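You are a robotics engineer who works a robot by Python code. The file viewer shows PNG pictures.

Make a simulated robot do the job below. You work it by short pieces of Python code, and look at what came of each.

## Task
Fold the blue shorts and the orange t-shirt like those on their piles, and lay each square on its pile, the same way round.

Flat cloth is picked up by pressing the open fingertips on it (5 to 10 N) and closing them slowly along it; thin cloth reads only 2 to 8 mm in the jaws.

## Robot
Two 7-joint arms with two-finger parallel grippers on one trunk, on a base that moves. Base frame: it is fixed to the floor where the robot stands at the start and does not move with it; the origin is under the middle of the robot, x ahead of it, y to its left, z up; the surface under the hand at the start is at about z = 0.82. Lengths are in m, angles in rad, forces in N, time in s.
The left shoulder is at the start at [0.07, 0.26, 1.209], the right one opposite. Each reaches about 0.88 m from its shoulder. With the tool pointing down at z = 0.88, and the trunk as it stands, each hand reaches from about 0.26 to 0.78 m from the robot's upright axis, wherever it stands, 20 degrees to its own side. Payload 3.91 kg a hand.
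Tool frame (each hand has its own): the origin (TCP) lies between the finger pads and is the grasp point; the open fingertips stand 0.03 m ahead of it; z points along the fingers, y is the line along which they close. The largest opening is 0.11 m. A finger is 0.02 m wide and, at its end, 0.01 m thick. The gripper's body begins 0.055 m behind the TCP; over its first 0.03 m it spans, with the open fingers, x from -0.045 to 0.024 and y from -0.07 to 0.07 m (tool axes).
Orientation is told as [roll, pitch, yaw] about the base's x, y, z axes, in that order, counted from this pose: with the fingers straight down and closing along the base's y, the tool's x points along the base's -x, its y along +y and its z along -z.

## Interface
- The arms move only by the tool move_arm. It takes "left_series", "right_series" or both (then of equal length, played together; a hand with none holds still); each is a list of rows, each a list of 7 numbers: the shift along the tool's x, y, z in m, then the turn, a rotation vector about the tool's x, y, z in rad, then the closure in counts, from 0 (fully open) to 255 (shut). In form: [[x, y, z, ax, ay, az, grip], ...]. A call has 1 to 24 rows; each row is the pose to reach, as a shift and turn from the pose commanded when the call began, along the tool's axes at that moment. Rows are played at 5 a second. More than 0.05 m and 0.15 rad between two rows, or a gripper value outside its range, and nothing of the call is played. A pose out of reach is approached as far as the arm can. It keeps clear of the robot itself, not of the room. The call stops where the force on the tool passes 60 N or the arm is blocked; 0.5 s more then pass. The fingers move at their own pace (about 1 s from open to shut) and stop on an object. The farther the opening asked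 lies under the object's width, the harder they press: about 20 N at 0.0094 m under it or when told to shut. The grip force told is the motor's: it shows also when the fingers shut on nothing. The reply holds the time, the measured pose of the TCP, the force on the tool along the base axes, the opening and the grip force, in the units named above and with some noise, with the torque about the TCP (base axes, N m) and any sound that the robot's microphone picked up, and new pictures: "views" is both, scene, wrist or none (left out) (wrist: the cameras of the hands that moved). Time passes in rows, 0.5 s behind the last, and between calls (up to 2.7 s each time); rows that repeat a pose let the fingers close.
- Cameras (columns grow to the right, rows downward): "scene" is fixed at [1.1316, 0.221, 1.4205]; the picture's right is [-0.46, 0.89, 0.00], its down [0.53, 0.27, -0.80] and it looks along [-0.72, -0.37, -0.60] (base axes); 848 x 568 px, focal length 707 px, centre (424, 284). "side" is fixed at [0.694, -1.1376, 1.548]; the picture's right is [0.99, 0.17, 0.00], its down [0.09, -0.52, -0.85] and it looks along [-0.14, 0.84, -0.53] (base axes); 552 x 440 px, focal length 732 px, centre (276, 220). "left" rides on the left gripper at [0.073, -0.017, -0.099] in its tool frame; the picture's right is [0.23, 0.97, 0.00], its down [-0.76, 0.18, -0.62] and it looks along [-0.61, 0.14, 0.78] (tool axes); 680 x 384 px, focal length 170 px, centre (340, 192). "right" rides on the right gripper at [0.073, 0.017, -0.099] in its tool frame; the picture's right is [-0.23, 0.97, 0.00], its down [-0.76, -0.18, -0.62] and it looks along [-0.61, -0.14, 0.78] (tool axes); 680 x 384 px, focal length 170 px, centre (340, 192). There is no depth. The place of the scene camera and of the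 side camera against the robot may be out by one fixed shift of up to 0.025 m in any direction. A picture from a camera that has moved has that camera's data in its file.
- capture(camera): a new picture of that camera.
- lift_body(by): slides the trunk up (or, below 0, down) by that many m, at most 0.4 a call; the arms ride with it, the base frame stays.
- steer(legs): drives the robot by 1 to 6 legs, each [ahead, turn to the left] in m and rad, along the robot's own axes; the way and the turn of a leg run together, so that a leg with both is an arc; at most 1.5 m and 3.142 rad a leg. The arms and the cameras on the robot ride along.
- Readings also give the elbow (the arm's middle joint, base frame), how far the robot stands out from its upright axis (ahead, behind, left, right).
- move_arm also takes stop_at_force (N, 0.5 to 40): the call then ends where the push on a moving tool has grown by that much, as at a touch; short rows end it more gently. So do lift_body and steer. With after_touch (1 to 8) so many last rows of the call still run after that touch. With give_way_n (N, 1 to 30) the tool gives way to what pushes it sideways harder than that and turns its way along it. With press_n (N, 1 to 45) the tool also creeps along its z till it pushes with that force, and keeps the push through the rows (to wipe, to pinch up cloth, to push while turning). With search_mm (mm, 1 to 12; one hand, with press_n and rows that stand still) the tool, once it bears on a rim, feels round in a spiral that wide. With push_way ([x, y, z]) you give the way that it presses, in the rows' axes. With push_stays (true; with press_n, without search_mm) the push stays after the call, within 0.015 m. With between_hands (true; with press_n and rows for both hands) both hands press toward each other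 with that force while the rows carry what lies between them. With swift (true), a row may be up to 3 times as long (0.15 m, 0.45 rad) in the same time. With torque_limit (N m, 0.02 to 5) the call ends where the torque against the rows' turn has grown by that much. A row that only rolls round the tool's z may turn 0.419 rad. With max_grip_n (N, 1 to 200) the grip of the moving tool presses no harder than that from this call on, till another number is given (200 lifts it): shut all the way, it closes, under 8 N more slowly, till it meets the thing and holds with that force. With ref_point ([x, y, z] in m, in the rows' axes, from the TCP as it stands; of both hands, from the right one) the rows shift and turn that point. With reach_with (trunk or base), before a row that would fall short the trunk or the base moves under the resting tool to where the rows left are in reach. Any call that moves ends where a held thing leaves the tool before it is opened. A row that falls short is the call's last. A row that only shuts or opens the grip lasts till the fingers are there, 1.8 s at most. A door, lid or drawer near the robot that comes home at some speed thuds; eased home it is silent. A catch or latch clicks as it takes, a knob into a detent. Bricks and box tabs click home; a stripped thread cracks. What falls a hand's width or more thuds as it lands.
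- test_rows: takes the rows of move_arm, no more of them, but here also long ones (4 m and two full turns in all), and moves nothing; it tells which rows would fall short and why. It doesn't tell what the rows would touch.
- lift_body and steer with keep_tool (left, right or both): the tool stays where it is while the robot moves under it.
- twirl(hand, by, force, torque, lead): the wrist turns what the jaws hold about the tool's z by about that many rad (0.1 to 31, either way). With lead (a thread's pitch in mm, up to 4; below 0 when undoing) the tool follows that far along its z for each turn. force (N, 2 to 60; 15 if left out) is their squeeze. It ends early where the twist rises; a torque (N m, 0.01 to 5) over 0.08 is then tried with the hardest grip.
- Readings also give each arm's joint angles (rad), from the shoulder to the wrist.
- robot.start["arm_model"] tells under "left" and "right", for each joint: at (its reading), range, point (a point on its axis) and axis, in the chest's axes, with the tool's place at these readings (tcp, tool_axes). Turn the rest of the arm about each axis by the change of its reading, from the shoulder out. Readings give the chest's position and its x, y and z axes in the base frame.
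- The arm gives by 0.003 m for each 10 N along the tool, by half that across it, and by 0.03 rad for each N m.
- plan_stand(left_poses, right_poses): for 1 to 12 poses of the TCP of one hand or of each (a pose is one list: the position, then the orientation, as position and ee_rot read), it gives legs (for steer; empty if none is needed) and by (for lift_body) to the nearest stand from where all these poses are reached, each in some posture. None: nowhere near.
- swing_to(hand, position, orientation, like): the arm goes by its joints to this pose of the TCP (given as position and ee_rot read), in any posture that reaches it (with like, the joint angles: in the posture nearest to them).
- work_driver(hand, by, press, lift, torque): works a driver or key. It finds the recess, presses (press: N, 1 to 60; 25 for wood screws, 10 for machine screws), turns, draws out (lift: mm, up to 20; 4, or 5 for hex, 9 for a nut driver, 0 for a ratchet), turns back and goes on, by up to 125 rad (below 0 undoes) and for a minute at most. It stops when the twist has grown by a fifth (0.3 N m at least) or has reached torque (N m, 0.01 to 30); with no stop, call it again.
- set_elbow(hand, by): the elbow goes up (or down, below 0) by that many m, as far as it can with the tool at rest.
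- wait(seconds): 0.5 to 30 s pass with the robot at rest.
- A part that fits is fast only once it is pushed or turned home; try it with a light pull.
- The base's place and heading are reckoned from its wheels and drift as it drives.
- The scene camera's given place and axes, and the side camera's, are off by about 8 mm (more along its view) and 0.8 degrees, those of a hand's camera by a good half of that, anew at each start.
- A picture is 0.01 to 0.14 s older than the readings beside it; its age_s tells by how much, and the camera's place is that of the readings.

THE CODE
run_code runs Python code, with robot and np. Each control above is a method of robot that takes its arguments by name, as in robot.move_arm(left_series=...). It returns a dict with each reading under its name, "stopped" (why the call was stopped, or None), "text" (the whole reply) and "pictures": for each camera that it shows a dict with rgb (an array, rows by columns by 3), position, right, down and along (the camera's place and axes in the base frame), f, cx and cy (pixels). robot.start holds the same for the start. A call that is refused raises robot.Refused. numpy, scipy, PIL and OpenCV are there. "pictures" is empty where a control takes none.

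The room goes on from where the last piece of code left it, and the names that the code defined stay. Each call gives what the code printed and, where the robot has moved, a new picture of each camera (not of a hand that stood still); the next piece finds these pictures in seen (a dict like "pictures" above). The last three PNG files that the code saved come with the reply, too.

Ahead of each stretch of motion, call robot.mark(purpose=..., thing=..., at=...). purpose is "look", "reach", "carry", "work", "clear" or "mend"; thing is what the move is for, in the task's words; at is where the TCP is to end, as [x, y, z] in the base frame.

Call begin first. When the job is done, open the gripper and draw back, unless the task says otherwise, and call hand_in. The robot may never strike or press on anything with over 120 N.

Request:
begin()

```text
The code runs in /workdir/runs/start0.
t: 0.0
left_position: [0.4574, -0.0059, 1.1627]
left_ee_rot: [0.0, 0.002, 0.0]
left_wrist_force: [0.0, 0.0, 0.0]
left_wrist_torque: [0.0, 0.0, 0.0]
left_gripper_width: 0.1101
left_grip_force: 0.1
left_joint angles: [2.592, -0.143, -2.334, 1.737, -0.466, 0.862, -2.733]
left_elbow: [0.282, 0.184, 1.515]
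right_position: [0.4088, -0.4393, 1.0667]
right_ee_rot: [0.0, 0.0, 0.0]
right_wrist_force: [0.0, 0.0, 0.0]
right_wrist_torque: [0.0, 0.0, 0.0]
right_gripper_width: 0.1101
right_grip_force: 0.0
right_joint angles: [-0.464, 2.257, 0.374, 2.131, -1.072, 0.401, 2.524]
right_elbow: [0.207, -0.546, 1.419]
trunk travel left (down, up): [-0.719, 0.221]
robot x, y, heading: [0.0004, -0.0013, 0.001]
stands out: [0.51, 0.28, 0.32, 0.63]
chest position: [0.0002, -0.0003, 1.2093]
chest axes: [[1.0, 0.0, -0.0002], [0.0, 1.0, 0.0002], [0.0002, -0.0002, 1.0]]
at 0 s; pictures: scene, right, left, side
```

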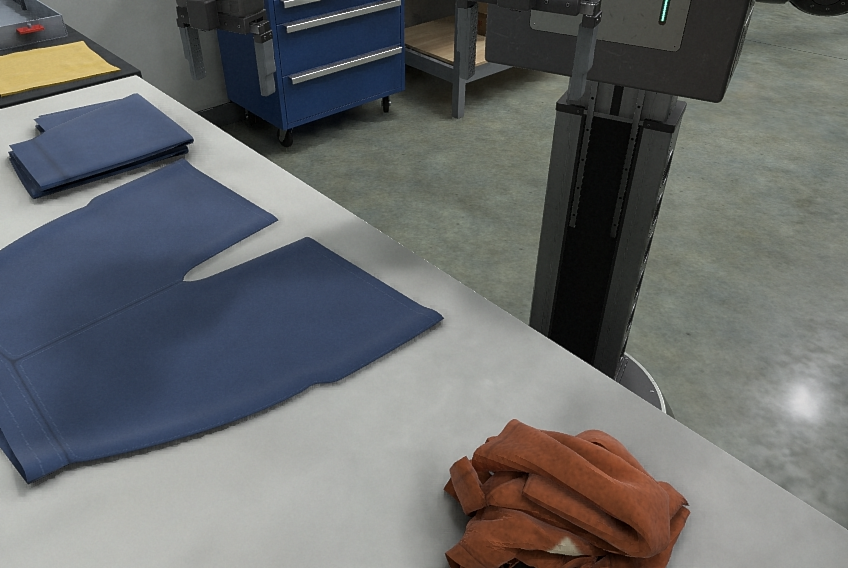

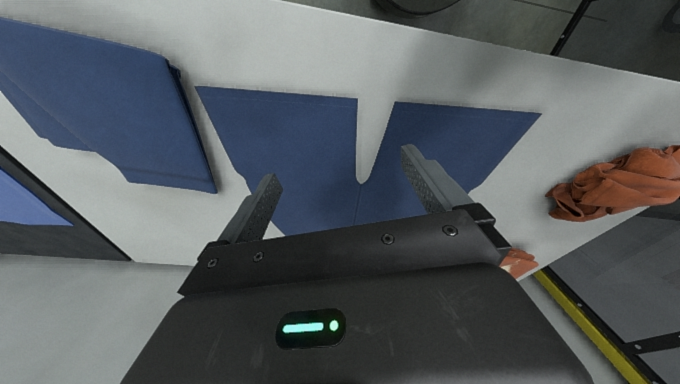

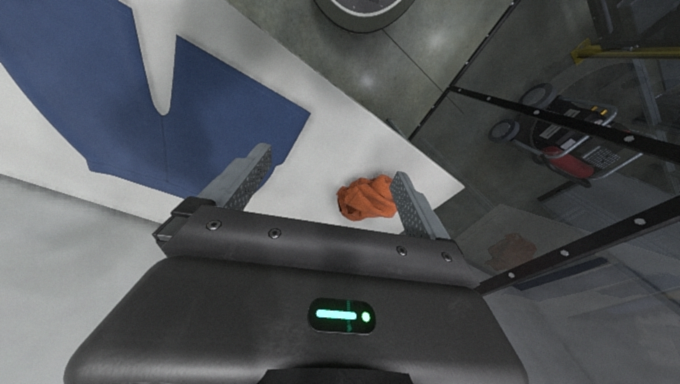

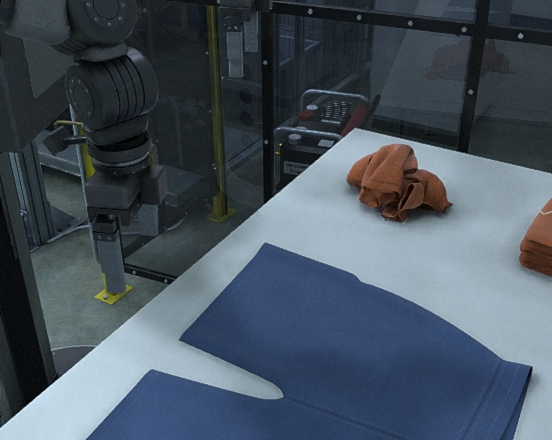

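```python
import numpy as np, cv2, os
from PIL import Image
print(robot.start.keys())
print(robot.start['text'])
P=robot.start['pictures']
for k,v in P.items():
    print(k,{a:(b if a!='rgb' else b.shape) for a,b in v.items()})
def proj(c,X):
    X=np.asarray(X,float)-np.array(c['position'])
    z=X@np.array(c['along'])
    return np.stack([c['cx']+c['f']*(X@np.array(c['right']))/z, c['cy']+c['f']*(X@np.array(c['down']))/z],-1),z
def ray(c,u,v):
    d=np.array(c['along'])+(u-c['cx'])/c['f']*np.array(c['right'])+(v-c['cy'])/c['f']*np.array(c['down'])
    return np.array(c['position']),d
def onz(c,u,v,z=0.82):
    o,d=ray(c,u,v); return o+d*(z-o[2])/d[2]
def top(c,z=0.82,xr=(0.0,1.2),yr=(-1.1,0.9),s=500,grid=True):
    # image: up = +x, left = +y
    W=int((yr[1]-yr[0])*s);H=int((xr[1]-xr[0])*s)
    ys=yr[1]-(np.arange(W)+.5)/s; xs=xr[1]-(np.arange(H)+.5)/s
    Y,X=np.meshgrid(ys,xs)
    uv,d=proj(c,np.stack([X,Y,np.full_like(X,z)],-1))
    uv[d<0.01]=-100
    im=cv2.remap(np.ascontiguousarray(c['rgb']),uv[...,0].astype('f4'),uv[...,1].astype('f4'),cv2.INTER_CUBIC)
    if grid:
        ov=im.copy()
        for x in np.arange(np.ceil(xr[0]*10)/10,xr[1],0.1):
            r=int((xr[1]-x)*s); cv2.line(ov,(0,r),(W,r),(255,255,0),1); cv2.putText(im,'%.1f'%x,(2,r-2),0,0.4,(255,255,0),1);cv2.putText(ov,'%.1f'%x,(2,r-2),0,0.4,(255,255,0),1)
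        for y in np.arange(np.ceil(yr[0]*10)/10,yr[1],0.1):
            r=int((yr[1]-y)*s); cv2.line(ov,(r,0),(r,H),(255,255,0),1); cv2.putText(im,'%.1f'%y,(r+2,12),0,0.4,(255,255,0),1);cv2.putText(ov,'%.1f'%y,(r+2,12),0,0.4,(255,255,0),1)
        im=cv2.addWeighted(im,0.7,ov,0.3,0)
    return im
def save(n,im): Image.fromarray(im).save(n)
save('t_scene.png',top(P['scene'],s=600))
save('t_side.png',top(P['side'],s=600))
save('t_right.png',top(P['right'],s=600))
print(robot.start['arm_model'])
```

```text
dict_keys(['stopped', 'text', 't', 'left_position', 'left_ee_rot', 'left_wrist_force', 'left_wrist_torque', 'left_gripper_width', 'left_grip_force', 'left_joint angles', 'left_elbow', 'right_position', 'right_ee_rot', 'right_wrist_force', 'right_wrist_torque', 'right_gripper_width', 'right_grip_force', 'right_joint angles', 'right_elbow', 'trunk travel left (down, up)', 'robot x, y, heading', 'stands out', 'chest position', 'chest axes', 'pictures', 'arm_model'])
t: 0.0
left_position: [0.4574, -0.0059, 1.1627]
left_ee_rot: [0.0, 0.002, 0.0]
left_wrist_force: [0.0, 0.0, 0.0]
left_wrist_torque: [0.0, 0.0, 0.0]
left_gripper_width: 0.1101
left_grip_force: 0.1
left_joint angles: [2.592, -0.143, -2.334, 1.737, -0.466, 0.862, -2.733]
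left_elbow: [0.282, 0.184, 1.515]
right_position: [0.4088, -0.4393, 1.0667]
right_ee_rot: [0.0, 0.0, 0.0]
right_wrist_force: [0.0, 0.0, 0.0]
right_wrist_torque: [0.0, 0.0, 0.0]
right_gripper_width: 0.1101
right_grip_force: 0.0
right_joint angles: [-0.464, 2.257, 0.374, 2.131, -1.072, 0.401, 2.524]
right_elbow: [0.207, -0.546, 1.419]
trunk travel left (down, up): [-0.719, 0.221]
robot x, y, heading: [0.0004, -0.0013, 0.001]
stands out: [0.51, 0.28, 0.32, 0.63]
chest position: [0.0002, -0.0003, 1.2093]
chest axes: [[1.0, 0.0, -0.0002], [0.0, 1.0, 0.0002], [0.0002, -0.0002, 1.0]]
scene {'position': array([1.1316, 0.221 , 1.4205]), 'right': array([-0.455 ,  0.8905,  0.    ]), 'down': array([ 0.5303,  0.2709, -0.8034]), 'along': array([-0.7154, -0.3655, -0.5955]), 'f': 706.7, 'cx': 424.0, 'cy': 284.0, 'age_s': 0.094, 'rgb': (568, 848, 3)}
right {'position': array([ 0.3357, -0.423 ,  1.1657]), 'right': array([2.256e-01, 9.743e-01, 6.000e-04]), 'down': array([ 0.7619, -0.1768,  0.6232]), 'along': array([ 0.6072, -0.1402, -0.7821]), 'f': 169.5, 'cx': 340.0, 'cy': 192.0, 'age_s': 0.042, 'rgb': (384, 680, 3)}
left {'position': array([ 0.3843, -0.0233,  1.2611]), 'right': array([-0.2291,  0.9734,  0.0014]), 'down': array([0.7616, 0.1783, 0.623 ]), 'along': array([ 0.6063,  0.1438, -0.7822]), 'f': 169.5, 'cx': 340.0, 'cy': 192.0, 'age_s': 0.024, 'rgb': (384, 680, 3)}
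side {'position': array([ 0.694 , -1.1376,  1.548 ]), 'right': array([0.986 , 0.1669, 0.    ]), 'down': array([ 0.0885, -0.5226, -0.848 ]), 'along': array([-0.1416,  0.8361, -0.53  ]), 'f': 731.9, 'cx': 276.0, 'cy': 220.0, 'age_s': 0.051, 'rgb': (440, 552, 3)}
{'left': {'at': [2.59269, -0.14329, -2.33403, 1.73695, -0.46618, 0.86184, -2.73249], 'range': [[-1.15192, 2.96706], [-0.40143, 2.56563], [-2.56563, 2.56563], [0.03491, 2.51327], [-1.46608, 1.46608], [-2.00713, 2.00713], [-3.00197, 3.00197]], 'point': [[0.0698, 0.188, 0.0], [0.0698, 0.2604, 0.0], [0.1284, 0.2442, 0.0959], [0.2818, 0.1843, 0.3057], [0.4032, 0.018, 0.1941], [0.4571, -0.0054, 0.1436], [0.4571, -0.0054, 0.0886]], 'axis': [[0.0, -1.0, 0.0002], [-0.8531, 0.0001, 0.5217], [-0.5163, 0.1426, -0.8444], [0.668, 0.6841, -0.2929], [-0.5979, 0.259, -0.7586], [0.3976, 0.9176, -0.0001], [0.0007, -0.0002, 1.0]], 'slides': [False, False, False, False, False, False, False], 'tcp': [0.457, -0.0054, -0.0464], 'tool_axes': [[-1.0, -0.0003, 0.0007], [-0.0003, 1.0, 0.0002], [-0.0007, 0.0002, -1.0]]}, 'right': {'at': [-0.46496, 2.25706, 0.37298, 2.13157, -1.07093, 0.40212, 2.52444], 'range': [[-1.15192, 2.96706], [-0.40143, 2.56563], [-2.56563, 2.56563], [0.03491, 2.51327], [-1.46608, 1.46608], [-2.00713, 2.00713], [-3.00197, 3.00197]], 'point': [[0.0698, -0.1875, 0.0001], [0.0698, -0.2599, 0.0001], [0.1021, -0.3477, 0.0645], [0.207, -0.5454, 0.2094], [0.3837, -0.4211, 0.1191], [0.4084, -0.4387, 0.0478], [0.4084, -0.4387, -0.0072]], 'axis': [[0.0, -1.0, 0.0002], [-0.8939, 0.0001, 0.4482], [0.284, -0.7735, 0.5666], [-0.0029, 0.5902, 0.8072], [0.7505, -0.5322, 0.3919], [0.5787, 0.8156, -0.0005], [0.0001, -0.0007, -1.0]], 'slides': [False, False, False, False, False, False, False], 'tcp': [0.4084, -0.4388, -0.1422], 'tool_axes':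 [[-1.0, -0.0001, -0.0001], [-0.0001, 1.0, -0.0007], [0.0001, -0.0007, -1.0]]}}
at 0 s; pictures: t_scene.png, t_side.png, t_right.png
```

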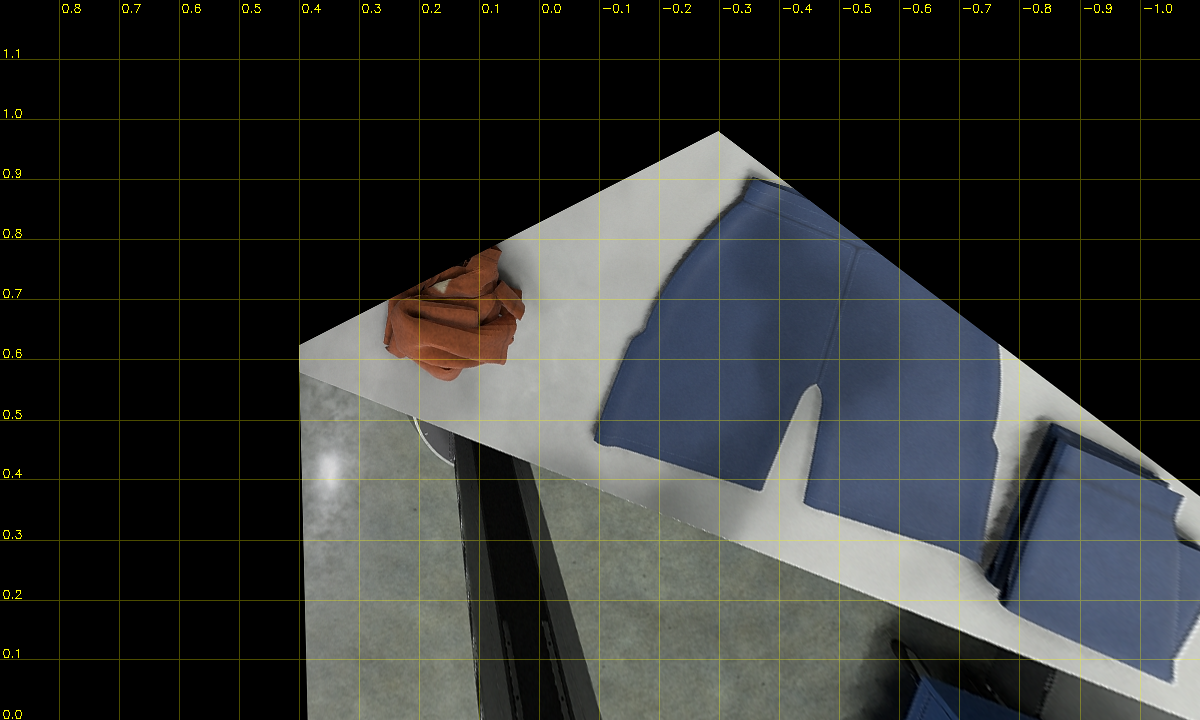

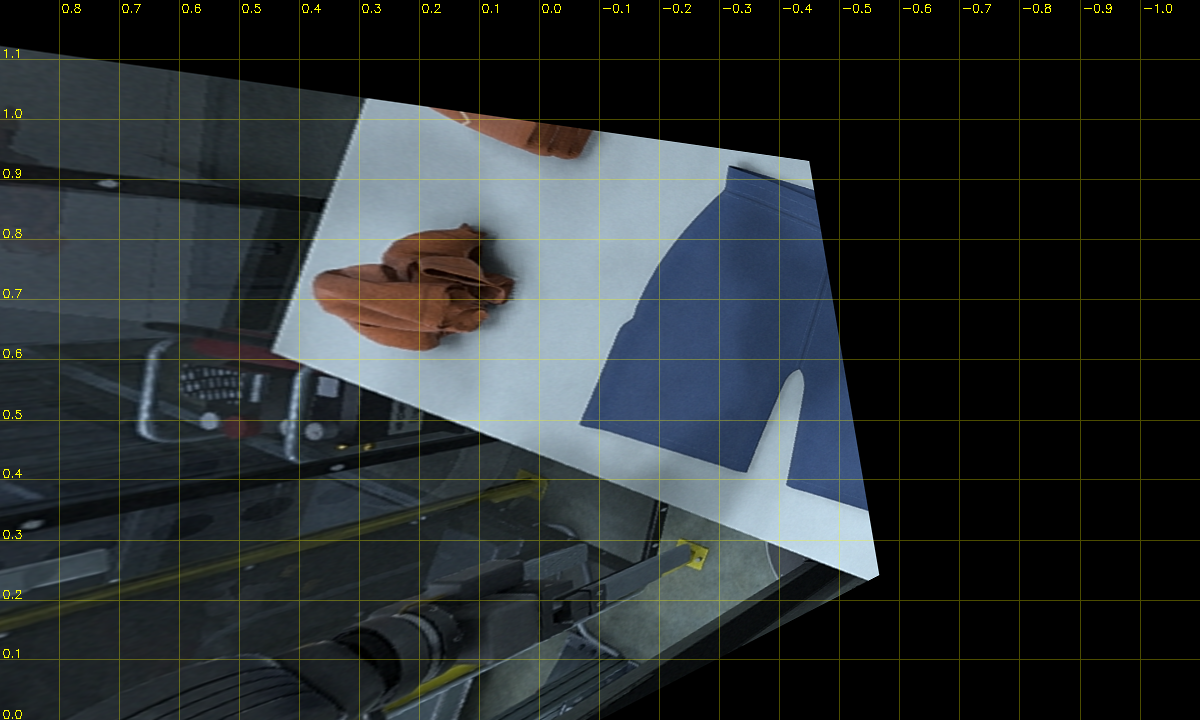

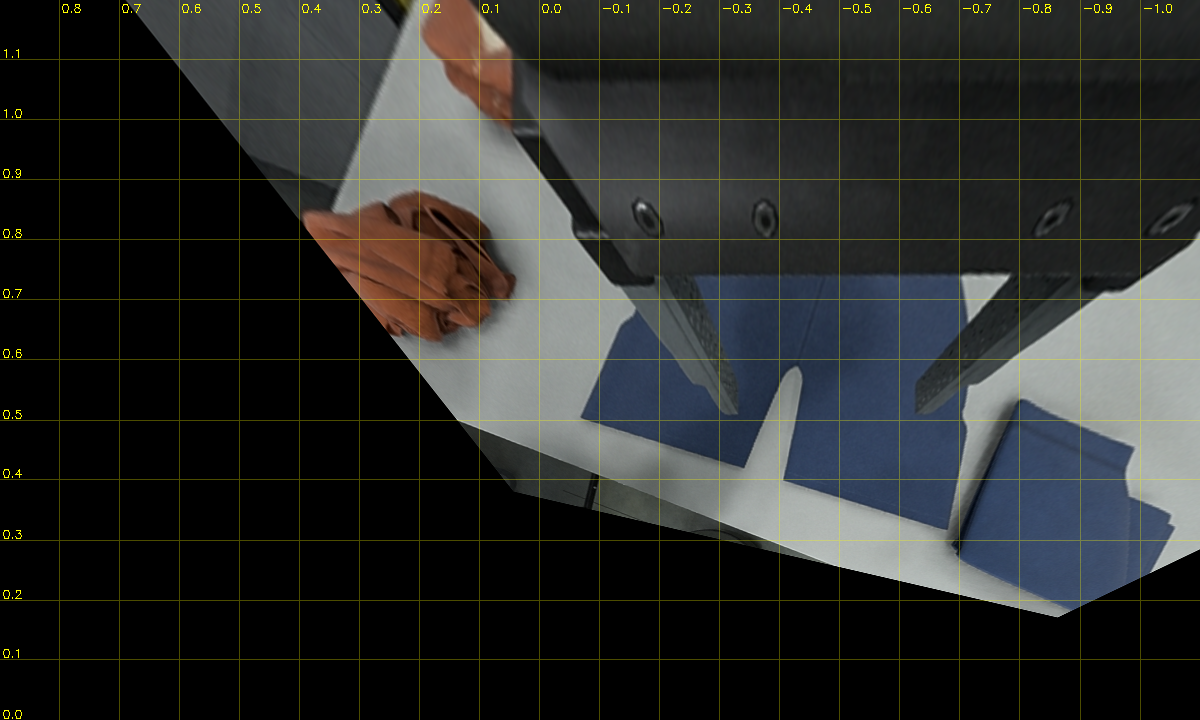

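```python
def crop(c,box,k=4,g=1.0):
    im=c['rgb'][box[1]:box[3],box[0]:box[2]]
    im=cv2.resize(im,None,fx=k,fy=k,interpolation=cv2.INTER_CUBIC)
    if g!=1: im=np.clip(im.astype(float)*g,0,255).astype('u1')
    return im
save('a.png',crop(P['scene'],(0,70,230,220),5,1.7))
save('b.png',crop(P['right'],(0,0,260,260),4,1.7))
save('c.png',top(P['left'],s=600,xr=(0.1,1.4)))
```

```text
at 0 s; pictures: a.png, b.png, c.png
```

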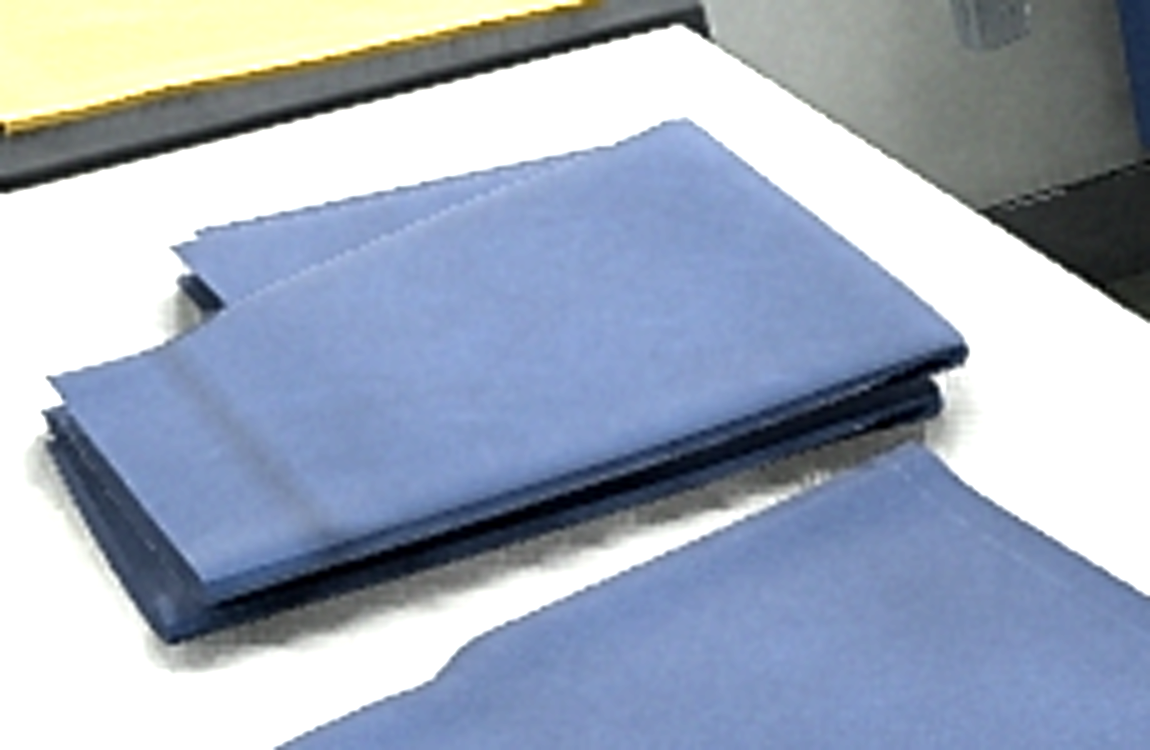

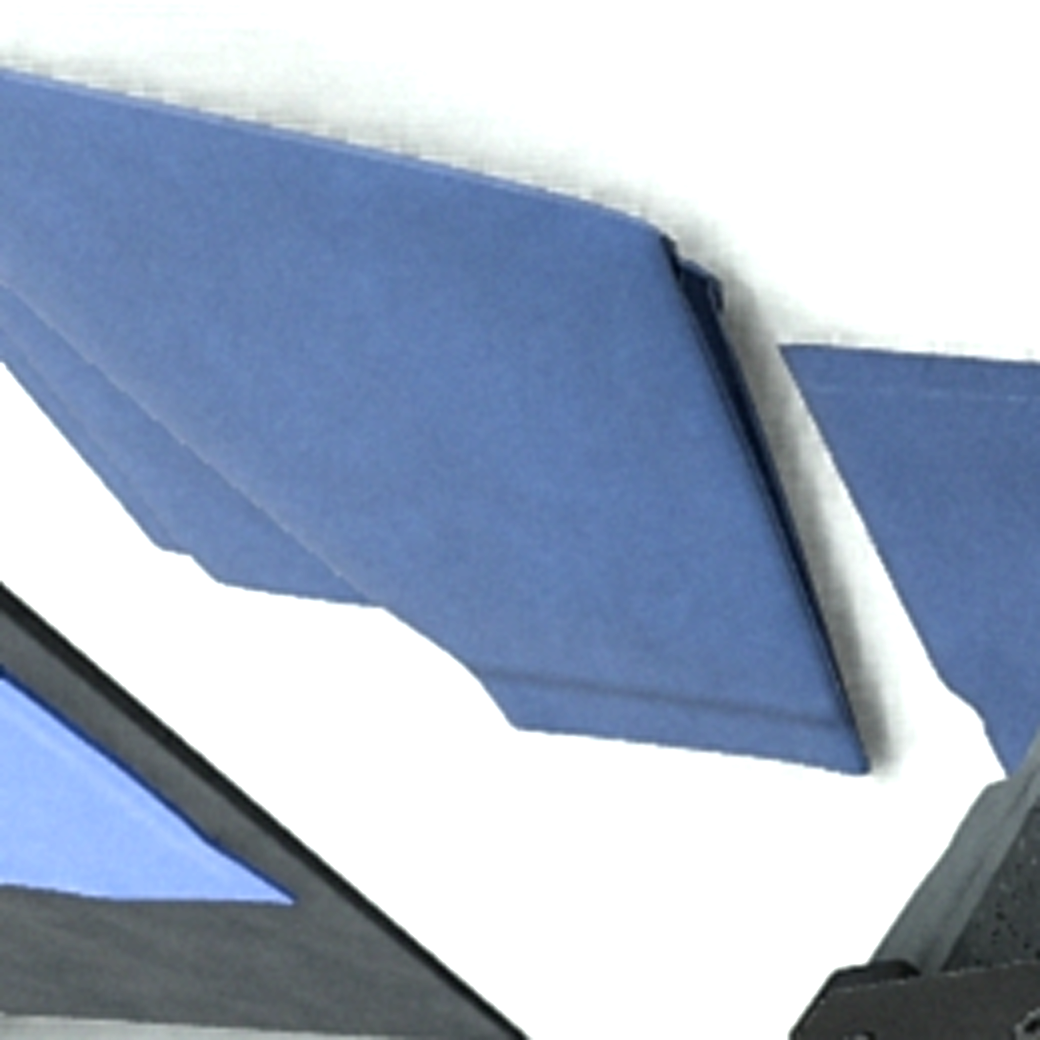

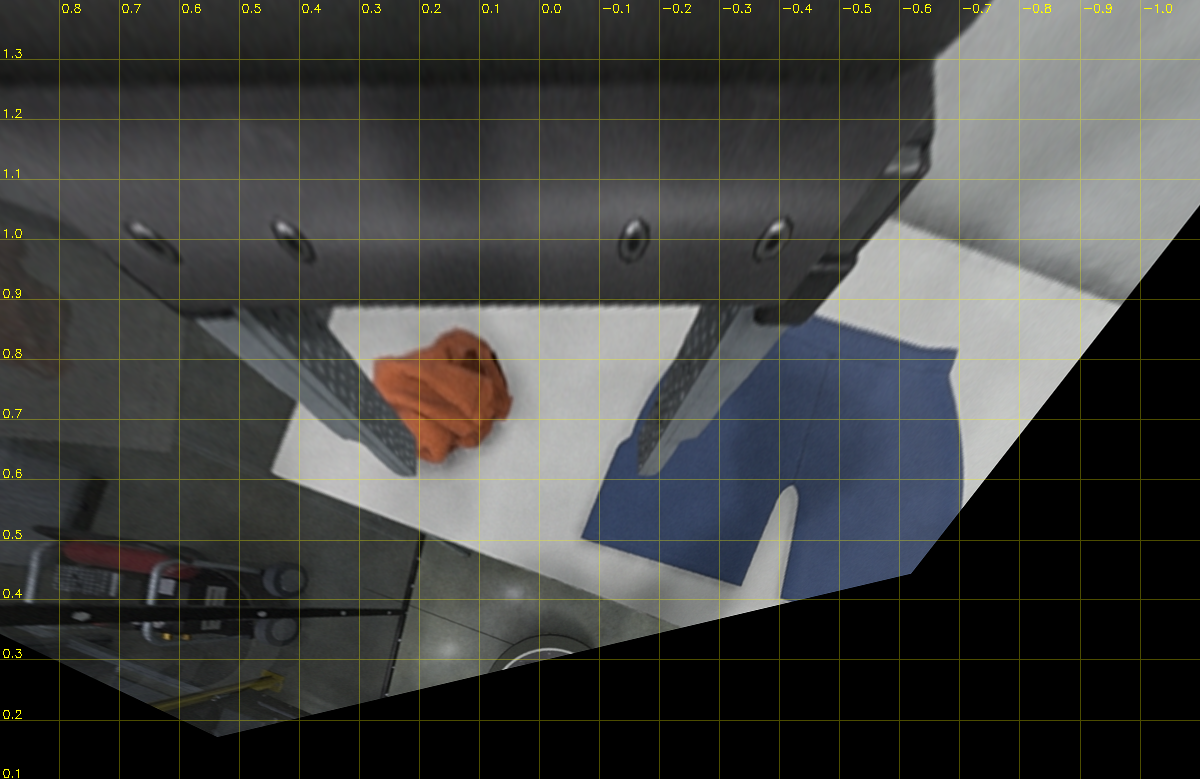

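```python
import time
from scipy.spatial.transform import Rotation as Ro, Slerp
from scipy.optimize import least_squares
AM=robot.start['arm_model']
def fk(h,q,full=False):
    m=AM[h]; R=np.eye(3); t=np.zeros(3); pts=[]
    for i in range(7):
        a=np.array(m['axis'][i]);a/=np.linalg.norm(a);p=np.array(m['point'][i])
        pts.append(R@p+t)
        Ri=Ro.from_rotvec(a*(q[i]-m['at'][i])).as_matrix()
        t=t+R@(p-Ri@p); R=R@Ri
    T=np.array(m['tool_axes']).T
    if full: return R@np.array(m['tcp'])+t,R@T,np.array(pts)
    return R@np.array(m['tcp'])+t,R@T
for h in ('left','right'): print(fk(h,robot.start[h+'_joint angles']))
# table edge
e=[onz(P['left'],*p) for p in [(464,186),(300,75),(230,5)]]
print(e)
for h,px in (('left',[(310,112),(176,35),(163,116),(87,158),(89,170)]),('right',[(541,113),(395,101),(362,183),(357,98),(195,86)]),('side',[(265,242),(179,339),(283,397),(151,369),(532,366)]),('scene',[(443,317),(308,237),(184,280),(277,219),(183,158),(27,483)])):
    print(h,[np.round(onz(P[h],*p)[:2],3).tolist() for p in px])
for p in [(720,102),(487,62),(668,133),(556,105)]:
    o,d=ray(P['scene'],*p)
    print(p,[np.round(o+d*(x-o[0])/d[0],3).tolist() for x in (0.15,0.1,0.05,0,-0.05)])
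save('a.png',crop(P['left'],(260,0,560,230),4,1.5))
save('b.png',crop(P['side'],(330,110,552,300),5,1.3))
save('c.png',crop(P['scene'],(420,390,720,568),4,1.5))
```

```text
(array([ 0.45694405, -0.00537542, -0.04661123]), array([[-9.99998947e-01,  2.35379883e-04, -1.62191300e-03],
       [ 2.35639779e-04,  1.00000003e+00, -7.34862671e-05],
       [ 1.62195568e-03, -7.40781134e-05, -9.99998947e-01]]))
(array([ 0.40893158, -0.43899992, -0.14160026]), array([[-9.99996791e-01, -2.08373833e-04,  2.52878216e-03],
       [-2.12871451e-04,  9.99998596e-01, -1.80609766e-03],
       [-2.52847115e-03, -1.80662033e-03, -9.99995422e-01]]))
[array([0.61041027, 0.44326087, 0.82      ]), array([ 0.43328535, -0.09932342,  0.82      ]), array([ 0.35872584, -0.22867056,  0.82      ])]
left [[0.502, -0.069], [0.424, -0.336], [0.593, -0.419], [0.77, -0.676], [0.816, -0.697]]
right [[0.503, -0.069], [0.42, -0.339], [0.588, -0.425], [0.399, -0.406], [0.317, -0.678]]
side [[0.492, -0.066], [0.413, -0.343], [0.584, -0.433], [0.391, -0.411], [0.924, -0.315]]
scene [[0.465, -0.091], [0.383, -0.366], [0.559, -0.459], [0.361, -0.442], [0.262, -0.732], [0.905, -0.356]]
(720, 102) [[0.15, 0.162, 1.055], [0.1, 0.159, 1.036], [0.05, 0.156, 1.017], [0.0, 0.153, 0.999], [-0.05, 0.15, 0.98]]
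(487, 62) [[0.15, -0.174, 1.055], [0.1, -0.194, 1.037], [0.05, -0.214, 1.018], [0.0, -0.234, 1.0], [-0.05, -0.254, 0.981]]
(668, 133) [[0.15, 0.106, 0.998], [0.1, 0.1, 0.977], [0.05, 0.094, 0.955], [0.0, 0.088, 0.934], [-0.05, 0.082, 0.912]]
(556, 105) [[0.15, -0.06, 1.009], [0.1, -0.075, 0.988], [0.05, -0.089, 0.967], [0.0, -0.103, 0.946], [-0.05, -0.118, 0.925]]
at 0 s; pictures: a.png, b.png, c.png
```

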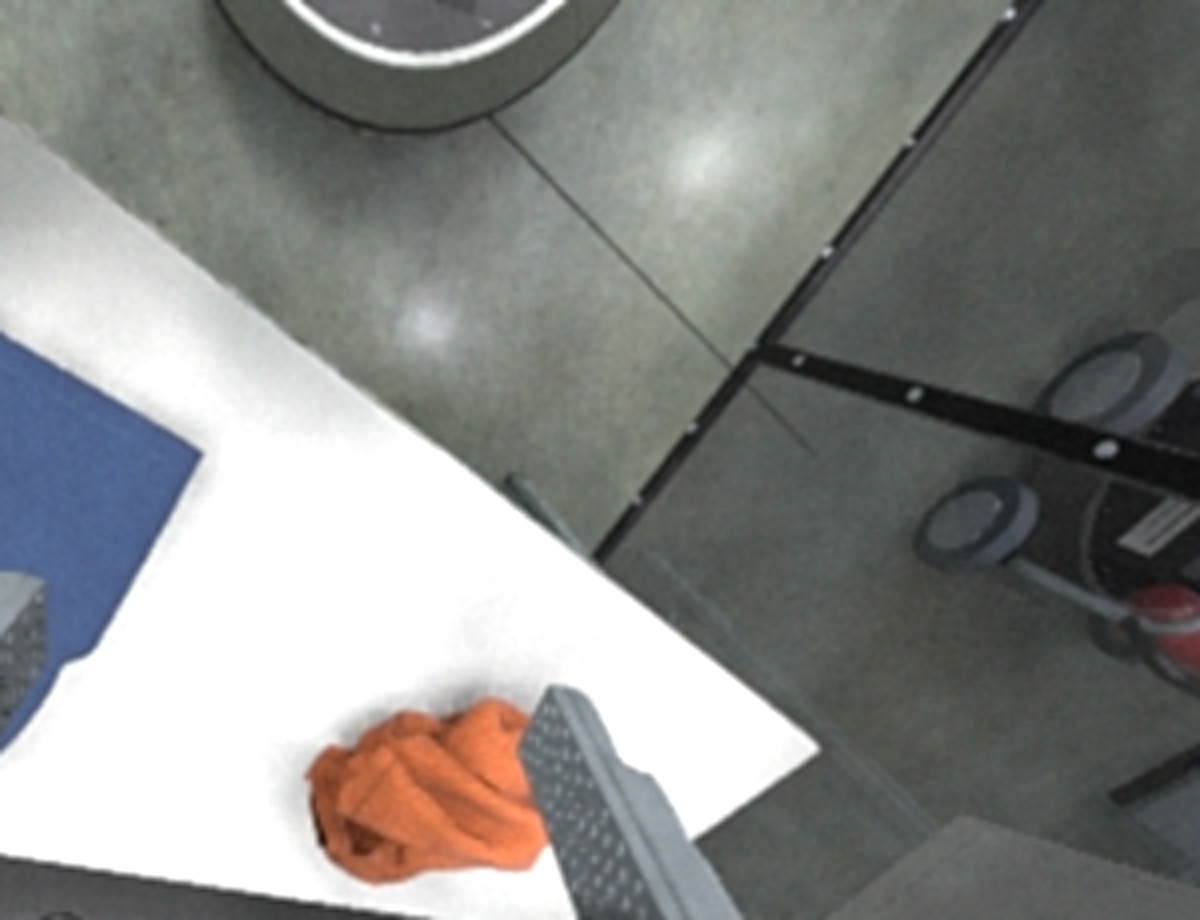

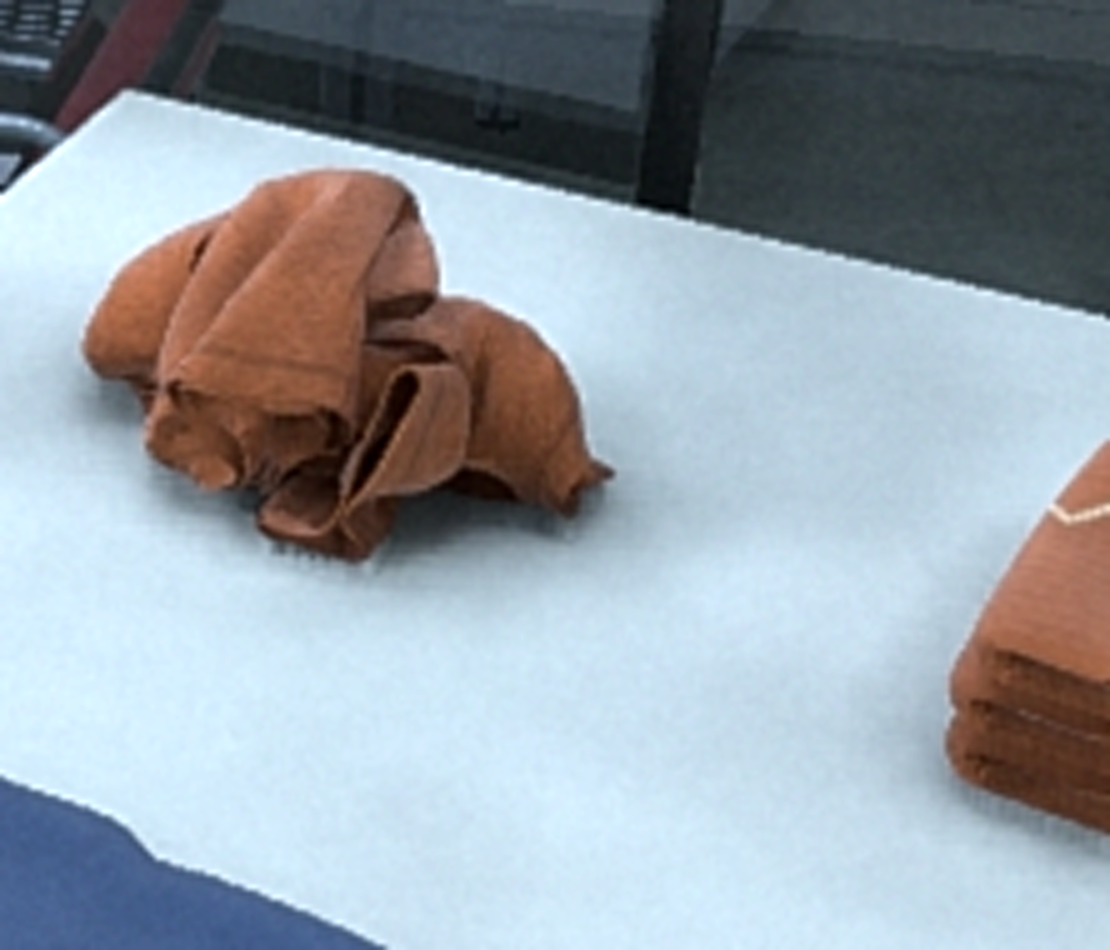

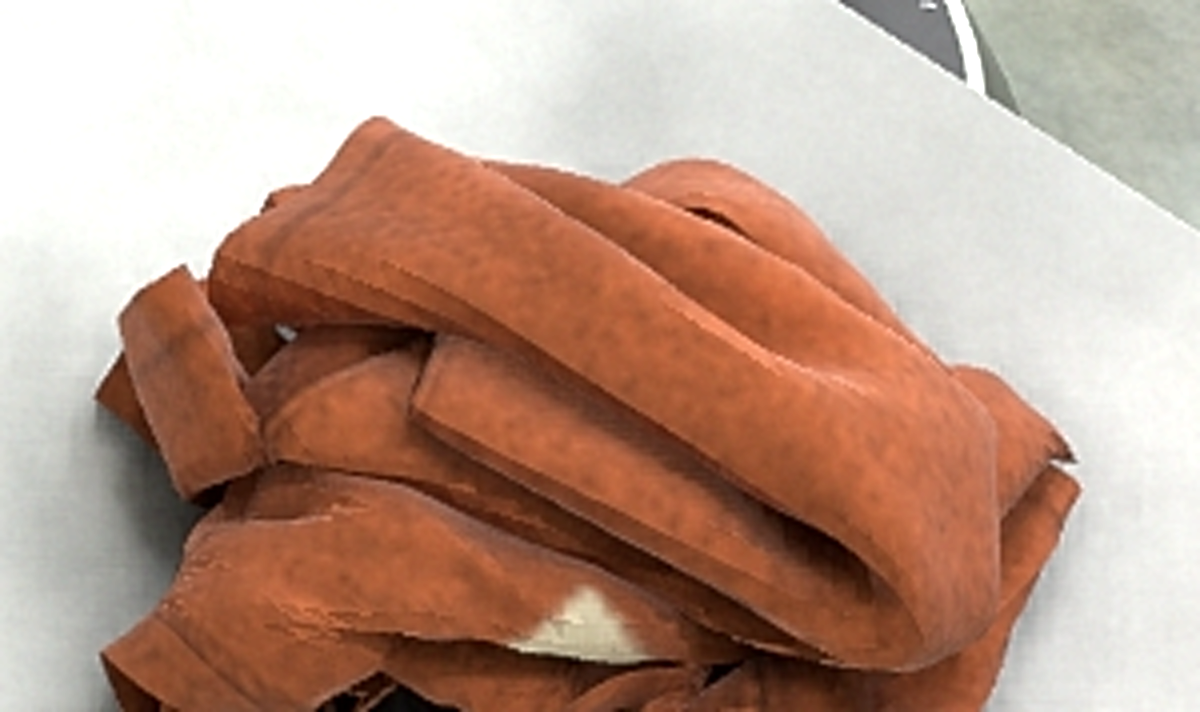

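```python
TH=np.radians(-20.3)
U=np.array([np.cos(TH),np.sin(TH),0]);V=np.array([-np.sin(TH),np.cos(TH),0]);Z=np.array([0,0,1.])
RT=np.stack([U,V,Z],1)
def W(u,v=None,z=None):
    if v is None: u,v,z=u
    return RT@np.array([u,v,z])
def T(p):
    p=np.asarray(p,float)
    if p.shape[-1]==2: p=np.concatenate([p,np.full(p.shape[:-1]+(1,),0.82)],-1)
    return p@RT
print([np.round(T(x),3) for x in e], np.round(T(onz(P['right'],280,0)),3),np.round(T(onz(P['right'],679,83)),3))
print('leg',T(onz(P['left'],388,120,0)),'fence',[np.round(T(onz(P['left'],*p,0)),2) for p in [(410,138),(450,88),(518,0)]])
print('right end',T(onz(P['right'],131,260)),T(onz(P['right'],0,147)),T(onz(P['scene'],136,75)))
R0=np.diag([-1.,1,-1])
def rotm(a,t):
    K=np.array([[0,-a[2],a[1]],[a[2],0,-a[0]],[-a[1],a[0],0]]);return np.eye(3)+np.sin(t)*K+(1-np.cos(t))*K@K
def ORI(yaw=0,fwd=0,left=0):
    """tool orientation in the table frame (deg): yaw about z, then fingers lean to own forward (fwd) and own left (left)"""
    return RT@rotm(Z,np.radians(yaw))@rotm([1,0,0],np.radians(left))@rotm([0,1,0],-np.radians(fwd))@R0
MD={h:dict(a=np.array([np.array(a)/np.linalg.norm(a) for a in AM[h]['axis']]),p=np.array(AM[h]['point']),at=np.array(AM[h]['at']),lo=np.array(AM[h]['range'])[:,0],hi=np.array(AM[h]['range'])[:,1],tcp=np.array(AM[h]['tcp']),T=np.array(AM[h]['tool_axes']).T) for h in AM}
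def fkj(h,q):
    m=MD[h];R=np.eye(3);t=np.zeros(3);pts=np.zeros((7,3));ax=np.zeros((7,3))
    for i in range(7):
        p=m['p'][i];pts[i]=R@p+t;ax[i]=R@m['a'][i]
        Ri=rotm(m['a'][i],q[i]-m['at'][i]);t=t+R@(p-Ri@p);R=R@Ri
    x=R@m['tcp']+t
    return x,R@m['T'],np.vstack([np.cross(ax,x-pts).T,ax.T]),pts
def rv(R): return Ro.from_matrix(R).as_rotvec()
def ik(h,p,R,q,it=40):
    m=MD[h];q=np.array(q,float);mid=(m['lo']+m['hi'])/2;hr=(m['hi']-m['lo'])/2
    for k in range(it):
        x,Rc,J,pts=fkj(h,q)
        er=np.concatenate([p-x,0.3*rv(R@Rc.T)]);J=J*np.array([1,1,1,.3,.3,.3])[:,None]
        n=np.linalg.norm(er)
        if n<3e-4 and k>2: break
        if n>0.1: er*=0.1/n
        s=(q-mid)/hr; g=-0.3*s**7
        w=np.ones(7)
        for _ in range(3):
            Jw=J*w;Ji=Jw.T@np.linalg.inv(Jw@Jw.T+3e-4*np.eye(6))
            dq=w*(Ji@er+(np.eye(7)-Ji@Jw)@g*(k<it-8))
            bad=((q+dq<m['lo']+.02)|(q+dq>m['hi']-.02))&(w>0)
            if not bad.any(): break
            w[bad]=0
        q=np.clip(q+dq,m['lo']+.02,m['hi']-.02)
    x,Rc,J,pts=fkj(h,q)
    return q,np.linalg.norm(p-x)+0.3*np.linalg.norm(rv(R@Rc.T)),pts
def chk(h,poses,stand,q0):
    u0,v0,hd,cz=stand
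    Rb=RT@rotm(Z,np.radians(hd));o=W(u0,v0,cz);q=np.array(q0);out=[]
    for p,R in poses:
        q,er,pts=ik(h,Rb.T@(W(p)-o),Rb.T@R,q);out.append((er,q.copy(),T(pts[3]@Rb.T+o)))
    return out
S=dict(hl=(0.502,-0.069),hli=(0.42,-0.339),cr=(0.59,-0.423),hri=(0.399,-0.406),hr=(0.317,-0.678),wl=(0.93,-0.312),wr=(0.816,-0.697))
for k in S: print(k,np.round(T(S[k]),3))
q0={h:robot.start[h+'_joint angles'] for h in AM}
def arc(a,b,hh,n=5,f=0,yaw=4):
    out=[]
    for s in np.linspace(0,1,n):
        p=np.array(a)*(1-s)+np.array(b)*s
        out.append(([p[0],p[1],0.85+hh*np.sin(np.pi*s)],ORI(yaw,f,35*s)))
    return out
t0=time.time();res=[]
for far in ('left','right'):
  near='right' if far=='left' else 'left'
  for u0 in (0.2,0.26):
    for v0 in (-0.35,-0.25,-0.15,-0.05):
      for hd in (-30,-15,0,15,30):
        st=(u0,v0,hd,1.209)
        a=chk(far,arc((0.95,0.01),(0.99,-0.35),0.15,f=15),st,q0[far]);b=chk(near,arc((0.53,0.085),(0.57,-0.50),0.22),st,q0[near])
        res.append((max(x[0] for x in a+b),far,st,np.round([x[0] for x in a+b],3)))
res.sort(key=lambda r:r[0])
for r in res[:15]: print(r)
print(time.time()-t0)
```

```text
[array([0.419, 0.628, 0.82 ]), array([0.441, 0.057, 0.82 ]), array([ 0.416, -0.09 ,  0.82 ])] [ 0.411 -0.369  0.82 ] [0.422 0.305 0.82 ]
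leg [0.47110601 0.59107824 0.        ] fence [array([0.47, 0.82, 0.  ]), array([0.11, 0.78, 0.  ]), array([-0.31,  0.73,  0.  ])]
right end [ 1.16575507 -0.99690147  0.82      ] [ 0.70418047 -0.98603048  0.82      ] [ 0.37450882 -1.07222903  0.82      ]
hl [0.495 0.109 0.82 ]
hli [ 0.512 -0.172  0.82 ]
cr [ 0.7   -0.192  0.82 ]
hri [ 0.515 -0.242  0.82 ]
hr [ 0.533 -0.526  0.82 ]
wl [0.98 0.03 0.82]
wr [ 1.007 -0.371  0.82 ]
(np.float64(0.5159242097988527), 'right', (0.26, -0.25, 15, 1.209), array([0.516, 0.359, 0.227, 0.136, 0.132, 0.059, 0.   , 0.   , 0.206,
       0.432]))
(np.float64(0.5218143099459004), 'left', (0.26, -0.05, 0, 1.209), array([0.107, 0.155, 0.277, 0.413, 0.522, 0.521, 0.307, 0.163, 0.052,
       0.   ]))
(np.float64(0.5362742128213689), 'right', (0.2, -0.25, 30, 1.209), array([0.474, 0.313, 0.193, 0.049, 0.102, 0.151, 0.   , 0.112, 0.319,
       0.536]))
(np.float64(0.5366471994482691), 'left', (0.2, -0.05, 0, 1.209), array([0.194, 0.2  , 0.265, 0.377, 0.515, 0.537, 0.302, 0.128, 0.   ,
       0.   ]))
(np.float64(0.5409283536300814), 'left', (0.26, -0.15, 15, 1.209), array([0.158, 0.176, 0.282, 0.414, 0.518, 0.541, 0.349, 0.236, 0.126,
       0.   ]))
(np.float64(0.5641755293442218), 'right', (0.26, -0.05, 0, 1.209), array([0.543, 0.399, 0.296, 0.144, 0.207, 0.001, 0.   , 0.144, 0.346,
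       0.564]))
(np.float64(0.5664309828284952), 'right', (0.2, -0.35, 30, 1.209), array([0.566, 0.409, 0.286, 0.151, 0.162, 0.214, 0.077, 0.05 , 0.221,
       0.451]))
(np.float64(0.5706634910434232), 'right', (0.26, -0.15, 0, 1.209), array([0.571, 0.424, 0.307, 0.233, 0.233, 0.074, 0.   , 0.   , 0.2  ,
       0.414]))
(np.float64(0.5718400451730702), 'right', (0.26, -0.35, 30, 1.209), array([0.572, 0.321, 0.191, 0.137, 0.099, 0.185, 0.035, 0.   , 0.206,
       0.432]))
(np.float64(0.5811220191174747), 'right', (0.2, -0.05, 0, 1.209), array([0.571, 0.434, 0.339, 0.305, 0.25 , 0.   , 0.   , 0.167, 0.368,
       0.581]))
(np.float64(0.583315187303523), 'left', (0.2, -0.15, 15, 1.209), array([0.26 , 0.263, 0.341, 0.454, 0.583, 0.551, 0.321, 0.195, 0.056,
       0.   ]))
(np.float64(0.5876479931235952), 'right', (0.2, -0.15, 15, 1.209), array([0.515, 0.363, 0.247, 0.095, 0.163, 0.032, 0.   , 0.16 , 0.367,
       0.588]))
(np.float64(0.5936939753406606), 'left', (0.26, -0.05, 15, 1.209), array([0.169, 0.225, 0.331, 0.454, 0.594, 0.458, 0.288, 0.197, 0.098,
       0.   ]))
(np.float64(0.5953314996001864), 'right', (0.2, -0.15, 0, 1.209), array([0.595, 0.449, 0.34 , 0.271, 0.272, 0.   , 0.   , 0.   , 0.198,
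       0.411]))
(np.float64(0.5993816447718077), 'right', (0.26, -0.25, 30, 1.209), array([0.477, 0.227, 0.096, 0.   , 0.042, 0.093, 0.   , 0.156, 0.369,
       0.599]))
10.007114171981812
at 0 s; pictures: none, as the robot has not moved
```

```python
def ik(h,p,R,q,it=60):
    m=MD[h];q=np.array(q,float);mid=(m['lo']+m['hi'])/2;hr=(m['hi']-m['lo'])/2
    for k in range(it):
        x,Rc,J,pts=fkj(h,q)
        er=np.concatenate([p-x,0.3*rv(R@Rc.T)]);J=J*np.array([1,1,1,.3,.3,.3])[:,None]
        n=np.linalg.norm(er)
        if n<3e-4 and k>2: break
        lam=1e-5+0.3*n
        lam=min(lam,0.03)
        if n>0.1: er*=0.1/n
        s=(q-mid)/hr; g=-0.1*s**7; g[3]=0
        w=np.ones(7)
        for _ in range(3):
            Jw=J*w;Ji=Jw.T@np.linalg.inv(Jw@Jw.T+lam*np.eye(6))
            N=np.eye(7)-np.linalg.pinv(Jw,1e-3)@Jw
            dq=w*(Ji@er+N@g*(k<it-15))
            bad=(((q+dq<m['lo']+.02)&(dq<0))|((q+dq>m['hi']-.02)&(dq>0)))&(w>0)
            if not bad.any(): break
            w[bad]=0
        q=np.clip(q+dq,m['lo']+.02,m['hi']-.02)
        if np.abs(dq).max()<2e-4: break
    x,Rc,J,pts=fkj(h,q)
    return q,np.linalg.norm(p-x)+0.3*np.linalg.norm(rv(R@Rc.T)),pts
def arc(a,b,hh,n=5,f=0,yaw=4,l=30):
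    out=[]
    for s in np.linspace(0,1,n):
        p=np.array(a)*(1-s)+np.array(b)*s
        out.append(([p[0],p[1],0.85+hh*np.sin(np.pi*s)],ORI(yaw,f,l*s)))
    return out
t0=time.time();res=[]
for far in ('left','right'):
  near='right' if far=='left' else 'left'
  for u0 in (0.2,0.28):
    for v0 in (-0.45,-0.35,-0.25,-0.15,-0.05):
      for hd in (-30,-15,0,15,30):
        st=(u0,v0,hd,1.209)
        a=chk(far,arc((0.95,0.01),(0.99,-0.35),0.15,f=20),st,q0[far]);b=chk(near,arc((0.53,0.085),(0.57,-0.50),0.22),st,q0[near])
        res.append((round(max(x[0] for x in a+b),3),far,st,np.round([x[0] for x in a+b],3).tolist()))
res.sort(key=lambda r:r[0])
for r in res[:20]: print(r)
print(time.time()-t0)
```

```text
(np.float64(0.462), 'right', (0.2, -0.35, 30, 1.209), [0.462, 0.303, 0.175, 0.113, 0.133, 0.189, 0.052, 0.011, 0.174, 0.377])
(np.float64(0.463), 'right', (0.28, -0.35, 30, 1.209), [0.463, 0.305, 0.181, 0.12, 0.092, 0.156, 0.015, 0.0, 0.205, 0.405])
(np.float64(0.481), 'right', (0.28, -0.15, 15, 1.209), [0.393, 0.231, 0.102, 0.0, 0.064, 0.0, 0.0, 0.081, 0.287, 0.481])
(np.float64(0.485), 'left', (0.28, -0.05, 0, 1.209), [0.073, 0.065, 0.167, 0.288, 0.424, 0.485, 0.285, 0.156, 0.054, 0.0])
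(np.float64(0.485), 'right', (0.2, -0.15, 15, 1.209), [0.411, 0.258, 0.141, 0.085, 0.138, 0.017, 0.0, 0.086, 0.287, 0.485])
(np.float64(0.486), 'left', (0.2, -0.05, 0, 1.209), [0.146, 0.151, 0.226, 0.342, 0.479, 0.486, 0.265, 0.117, 0.0, 0.0])
(np.float64(0.487), 'right', (0.2, -0.05, 0, 1.209), [0.468, 0.329, 0.23, 0.188, 0.232, 0.0, 0.0, 0.096, 0.291, 0.487])
(np.float64(0.493), 'right', (0.28, -0.25, 15, 1.209), [0.493, 0.336, 0.206, 0.118, 0.124, 0.035, 0.007, 0.0, 0.182, 0.378])
(np.float64(0.497), 'right', (0.28, -0.05, 0, 1.209), [0.436, 0.287, 0.175, 0.124, 0.172, 0.019, 0.0, 0.109, 0.304, 0.497])
(np.float64(0.5), 'right', (0.28, -0.25, 30, 1.209), [0.367, 0.206, 0.095, 0.008, 0.02, 0.094, 0.0, 0.093, 0.302, 0.5])
(np.float64(0.506), 'right', (0.2, -0.25, 15, 1.209), [0.506, 0.353, 0.231, 0.158, 0.169, 0.09, 0.0, 0.0, 0.191, 0.389])
(np.float64(0.506), 'right', (0.2, -0.25, 30, 1.209), [0.367, 0.204, 0.076, 0.0, 0.058, 0.125, 0.0, 0.102, 0.304, 0.506])
(np.float64(0.532), 'right', (0.28, -0.15, 0, 1.209), [0.532, 0.382, 0.265, 0.196, 0.206, 0.066, 0.03, 0.0, 0.184, 0.376])
(np.float64(0.533), 'left', (0.28, -0.15, 15, 1.209), [0.145, 0.157, 0.245, 0.355, 0.484, 0.533, 0.357, 0.264, 0.149, 0.0])
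(np.float64(0.537), 'left', (0.2, -0.15, 15, 1.209), [0.207, 0.214, 0.3, 0.41, 0.537, 0.52, 0.323, 0.213, 0.058, 0.0])
(np.float64(0.546), 'left', (0.28, -0.05, -15, 1.209), [0.021, 0.017, 0.071, 0.179, 0.313, 0.546, 0.322, 0.149, 0.0, 0.0])
(np.float64(0.553), 'right', (0.28, -0.05, -15, 1.209), [0.553, 0.421, 0.321, 0.266, 0.278, 0.091, 0.0, 0.0, 0.18, 0.37])
(np.float64(0.554), 'right', (0.28, -0.15, 30, 1.209), [0.274, 0.117, 0.032, 0.0, 0.0, 0.018, 0.0, 0.139, 0.347, 0.554])
(np.float64(0.559), 'right', (0.2, -0.15, 0, 1.209), [0.559, 0.418, 0.31, 0.249, 0.263, 0.0, 0.0, 0.0, 0.182, 0.378])
(np.float64(0.561), 'right', (0.2, -0.45, 30, 1.209), [0.561, 0.405, 0.278, 0.203, 0.21, 0.288, 0.135, 0.024, 0.081, 0.28])
12.067020654678345
at 0 s; pictures: none, as the robot has not moved
```

```python
for x in (0.5,0.6,0.7,0.75,0.8):
    q,er,pts=ik('left',np.array([x,0.26,0.88-1.209]),R0,q0['left'],200)
    print(x,round(er,3),np.round(q,2),np.round(pts[3],2),np.linalg.norm(pts[5]-pts[1]))
for x in (0.7,0.75,0.8):
    d=R0.T@(np.array([x,0.26,0.88])-np.array(robot.start['left_position']))
    r=robot.test_rows(left_series=[[*d,0,0,0,0]]);print(r)
print(ORI(0,20,0),W([0.95,0.01,0.85]),W(0.28,-0.05,1.209))
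```

```text
0.5 0.11 [ 1.99  0.26 -2.53  2.06 -0.76 -0.05 -2.95] [0.42 0.34 0.13] 0.4082113853718044
0.6 0.181 [ 1.97  0.17 -2.54  1.8  -0.74  0.07 -2.91] [0.43 0.31 0.12] 0.471476972314464
0.7 0.251 [ 1.9   0.17 -2.46  1.55 -0.79  0.12 -2.94] [0.43 0.3  0.1 ] 0.526033553958637
0.75 0.283 [ 1.86  0.15 -2.47  1.4  -0.75  0.18 -2.95] [0.44 0.3  0.09] 0.5558046588393786
0.8 0.316 [ 1.83  0.14 -2.47  1.25 -0.69  0.25 -2.96] [0.44 0.29 0.07] 0.5847219659500343
{'stopped': None, 'text': 'left hand would fall short: row 1 (row 1: joint 3, 7 at its end (1 is at the shoulder); short by 0.288 m and 0.017 rad; another posture of the arm reaches the last pose; with reach_with the robot looks for a place from which the rows are in reach)', 'left hand would fall short': 'row 1 (row 1: joint 3, 7 at its end (1 is at the shoulder); short by 0.288 m and 0.017 rad; another posture of the arm reaches the last pose; with reach_with the robot looks for a place from which the rows are in reach)', 'pictures': {}}
{'stopped': None, 'text': 'left hand would fall short: row 1 (row 1: joint 3, 7 at its end (1 is at the shoulder); short by 0.326 m and 0.0 rad; the last pose is in reach with the trunk moved by -0.05 m; with reach_with the robot looks for a place from which the rows are in reach)', 'left hand would fall short': 'row 1 (row 1: joint 3, 7 at its end (1 is at the shoulder); short by 0.326 m and 0.0 rad; the last pose is in reach with the trunk moved by -0.05 m; with reach_with the robot looks for a place from which the rows are in reach)', 'pictures': {}}
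{'stopped': None, 'text': 'left hand would fall short: row 1 (row 1: joint 3, 7 at its end (1 is at the shoulder); short by 0.363 m and 0.0 rad; no clear posture reaches the last pose from here; it does with the base 0.1 m ahead and 0.0 to the left and the trunk moved by -0.15; with reach_with the robot looks for a place from which the rows are in reach)', 'left hand would fall short': 'row 1 (row 1: joint 3, 7 at its end (1 is at the shoulder); short by 0.363 m and 0.0 rad; no clear posture reaches the last pose from here; it does with the base 0.1 m ahead and 0.0 to the left and the trunk moved by -0.15; with reach_with the robot looks for a place from which the rows are in reach)', 'pictures': {}}
[[-0.88132731  0.34693565  0.32077691]
 [ 0.32601287  0.93788893 -0.11865898]
 [-0.34202014  0.         -0.93969262]] [ 0.89446384 -0.32020998  0.85      ] [ 0.24526212 -0.14403643  1.209     ]
at 0 s; pictures: scene, side
```

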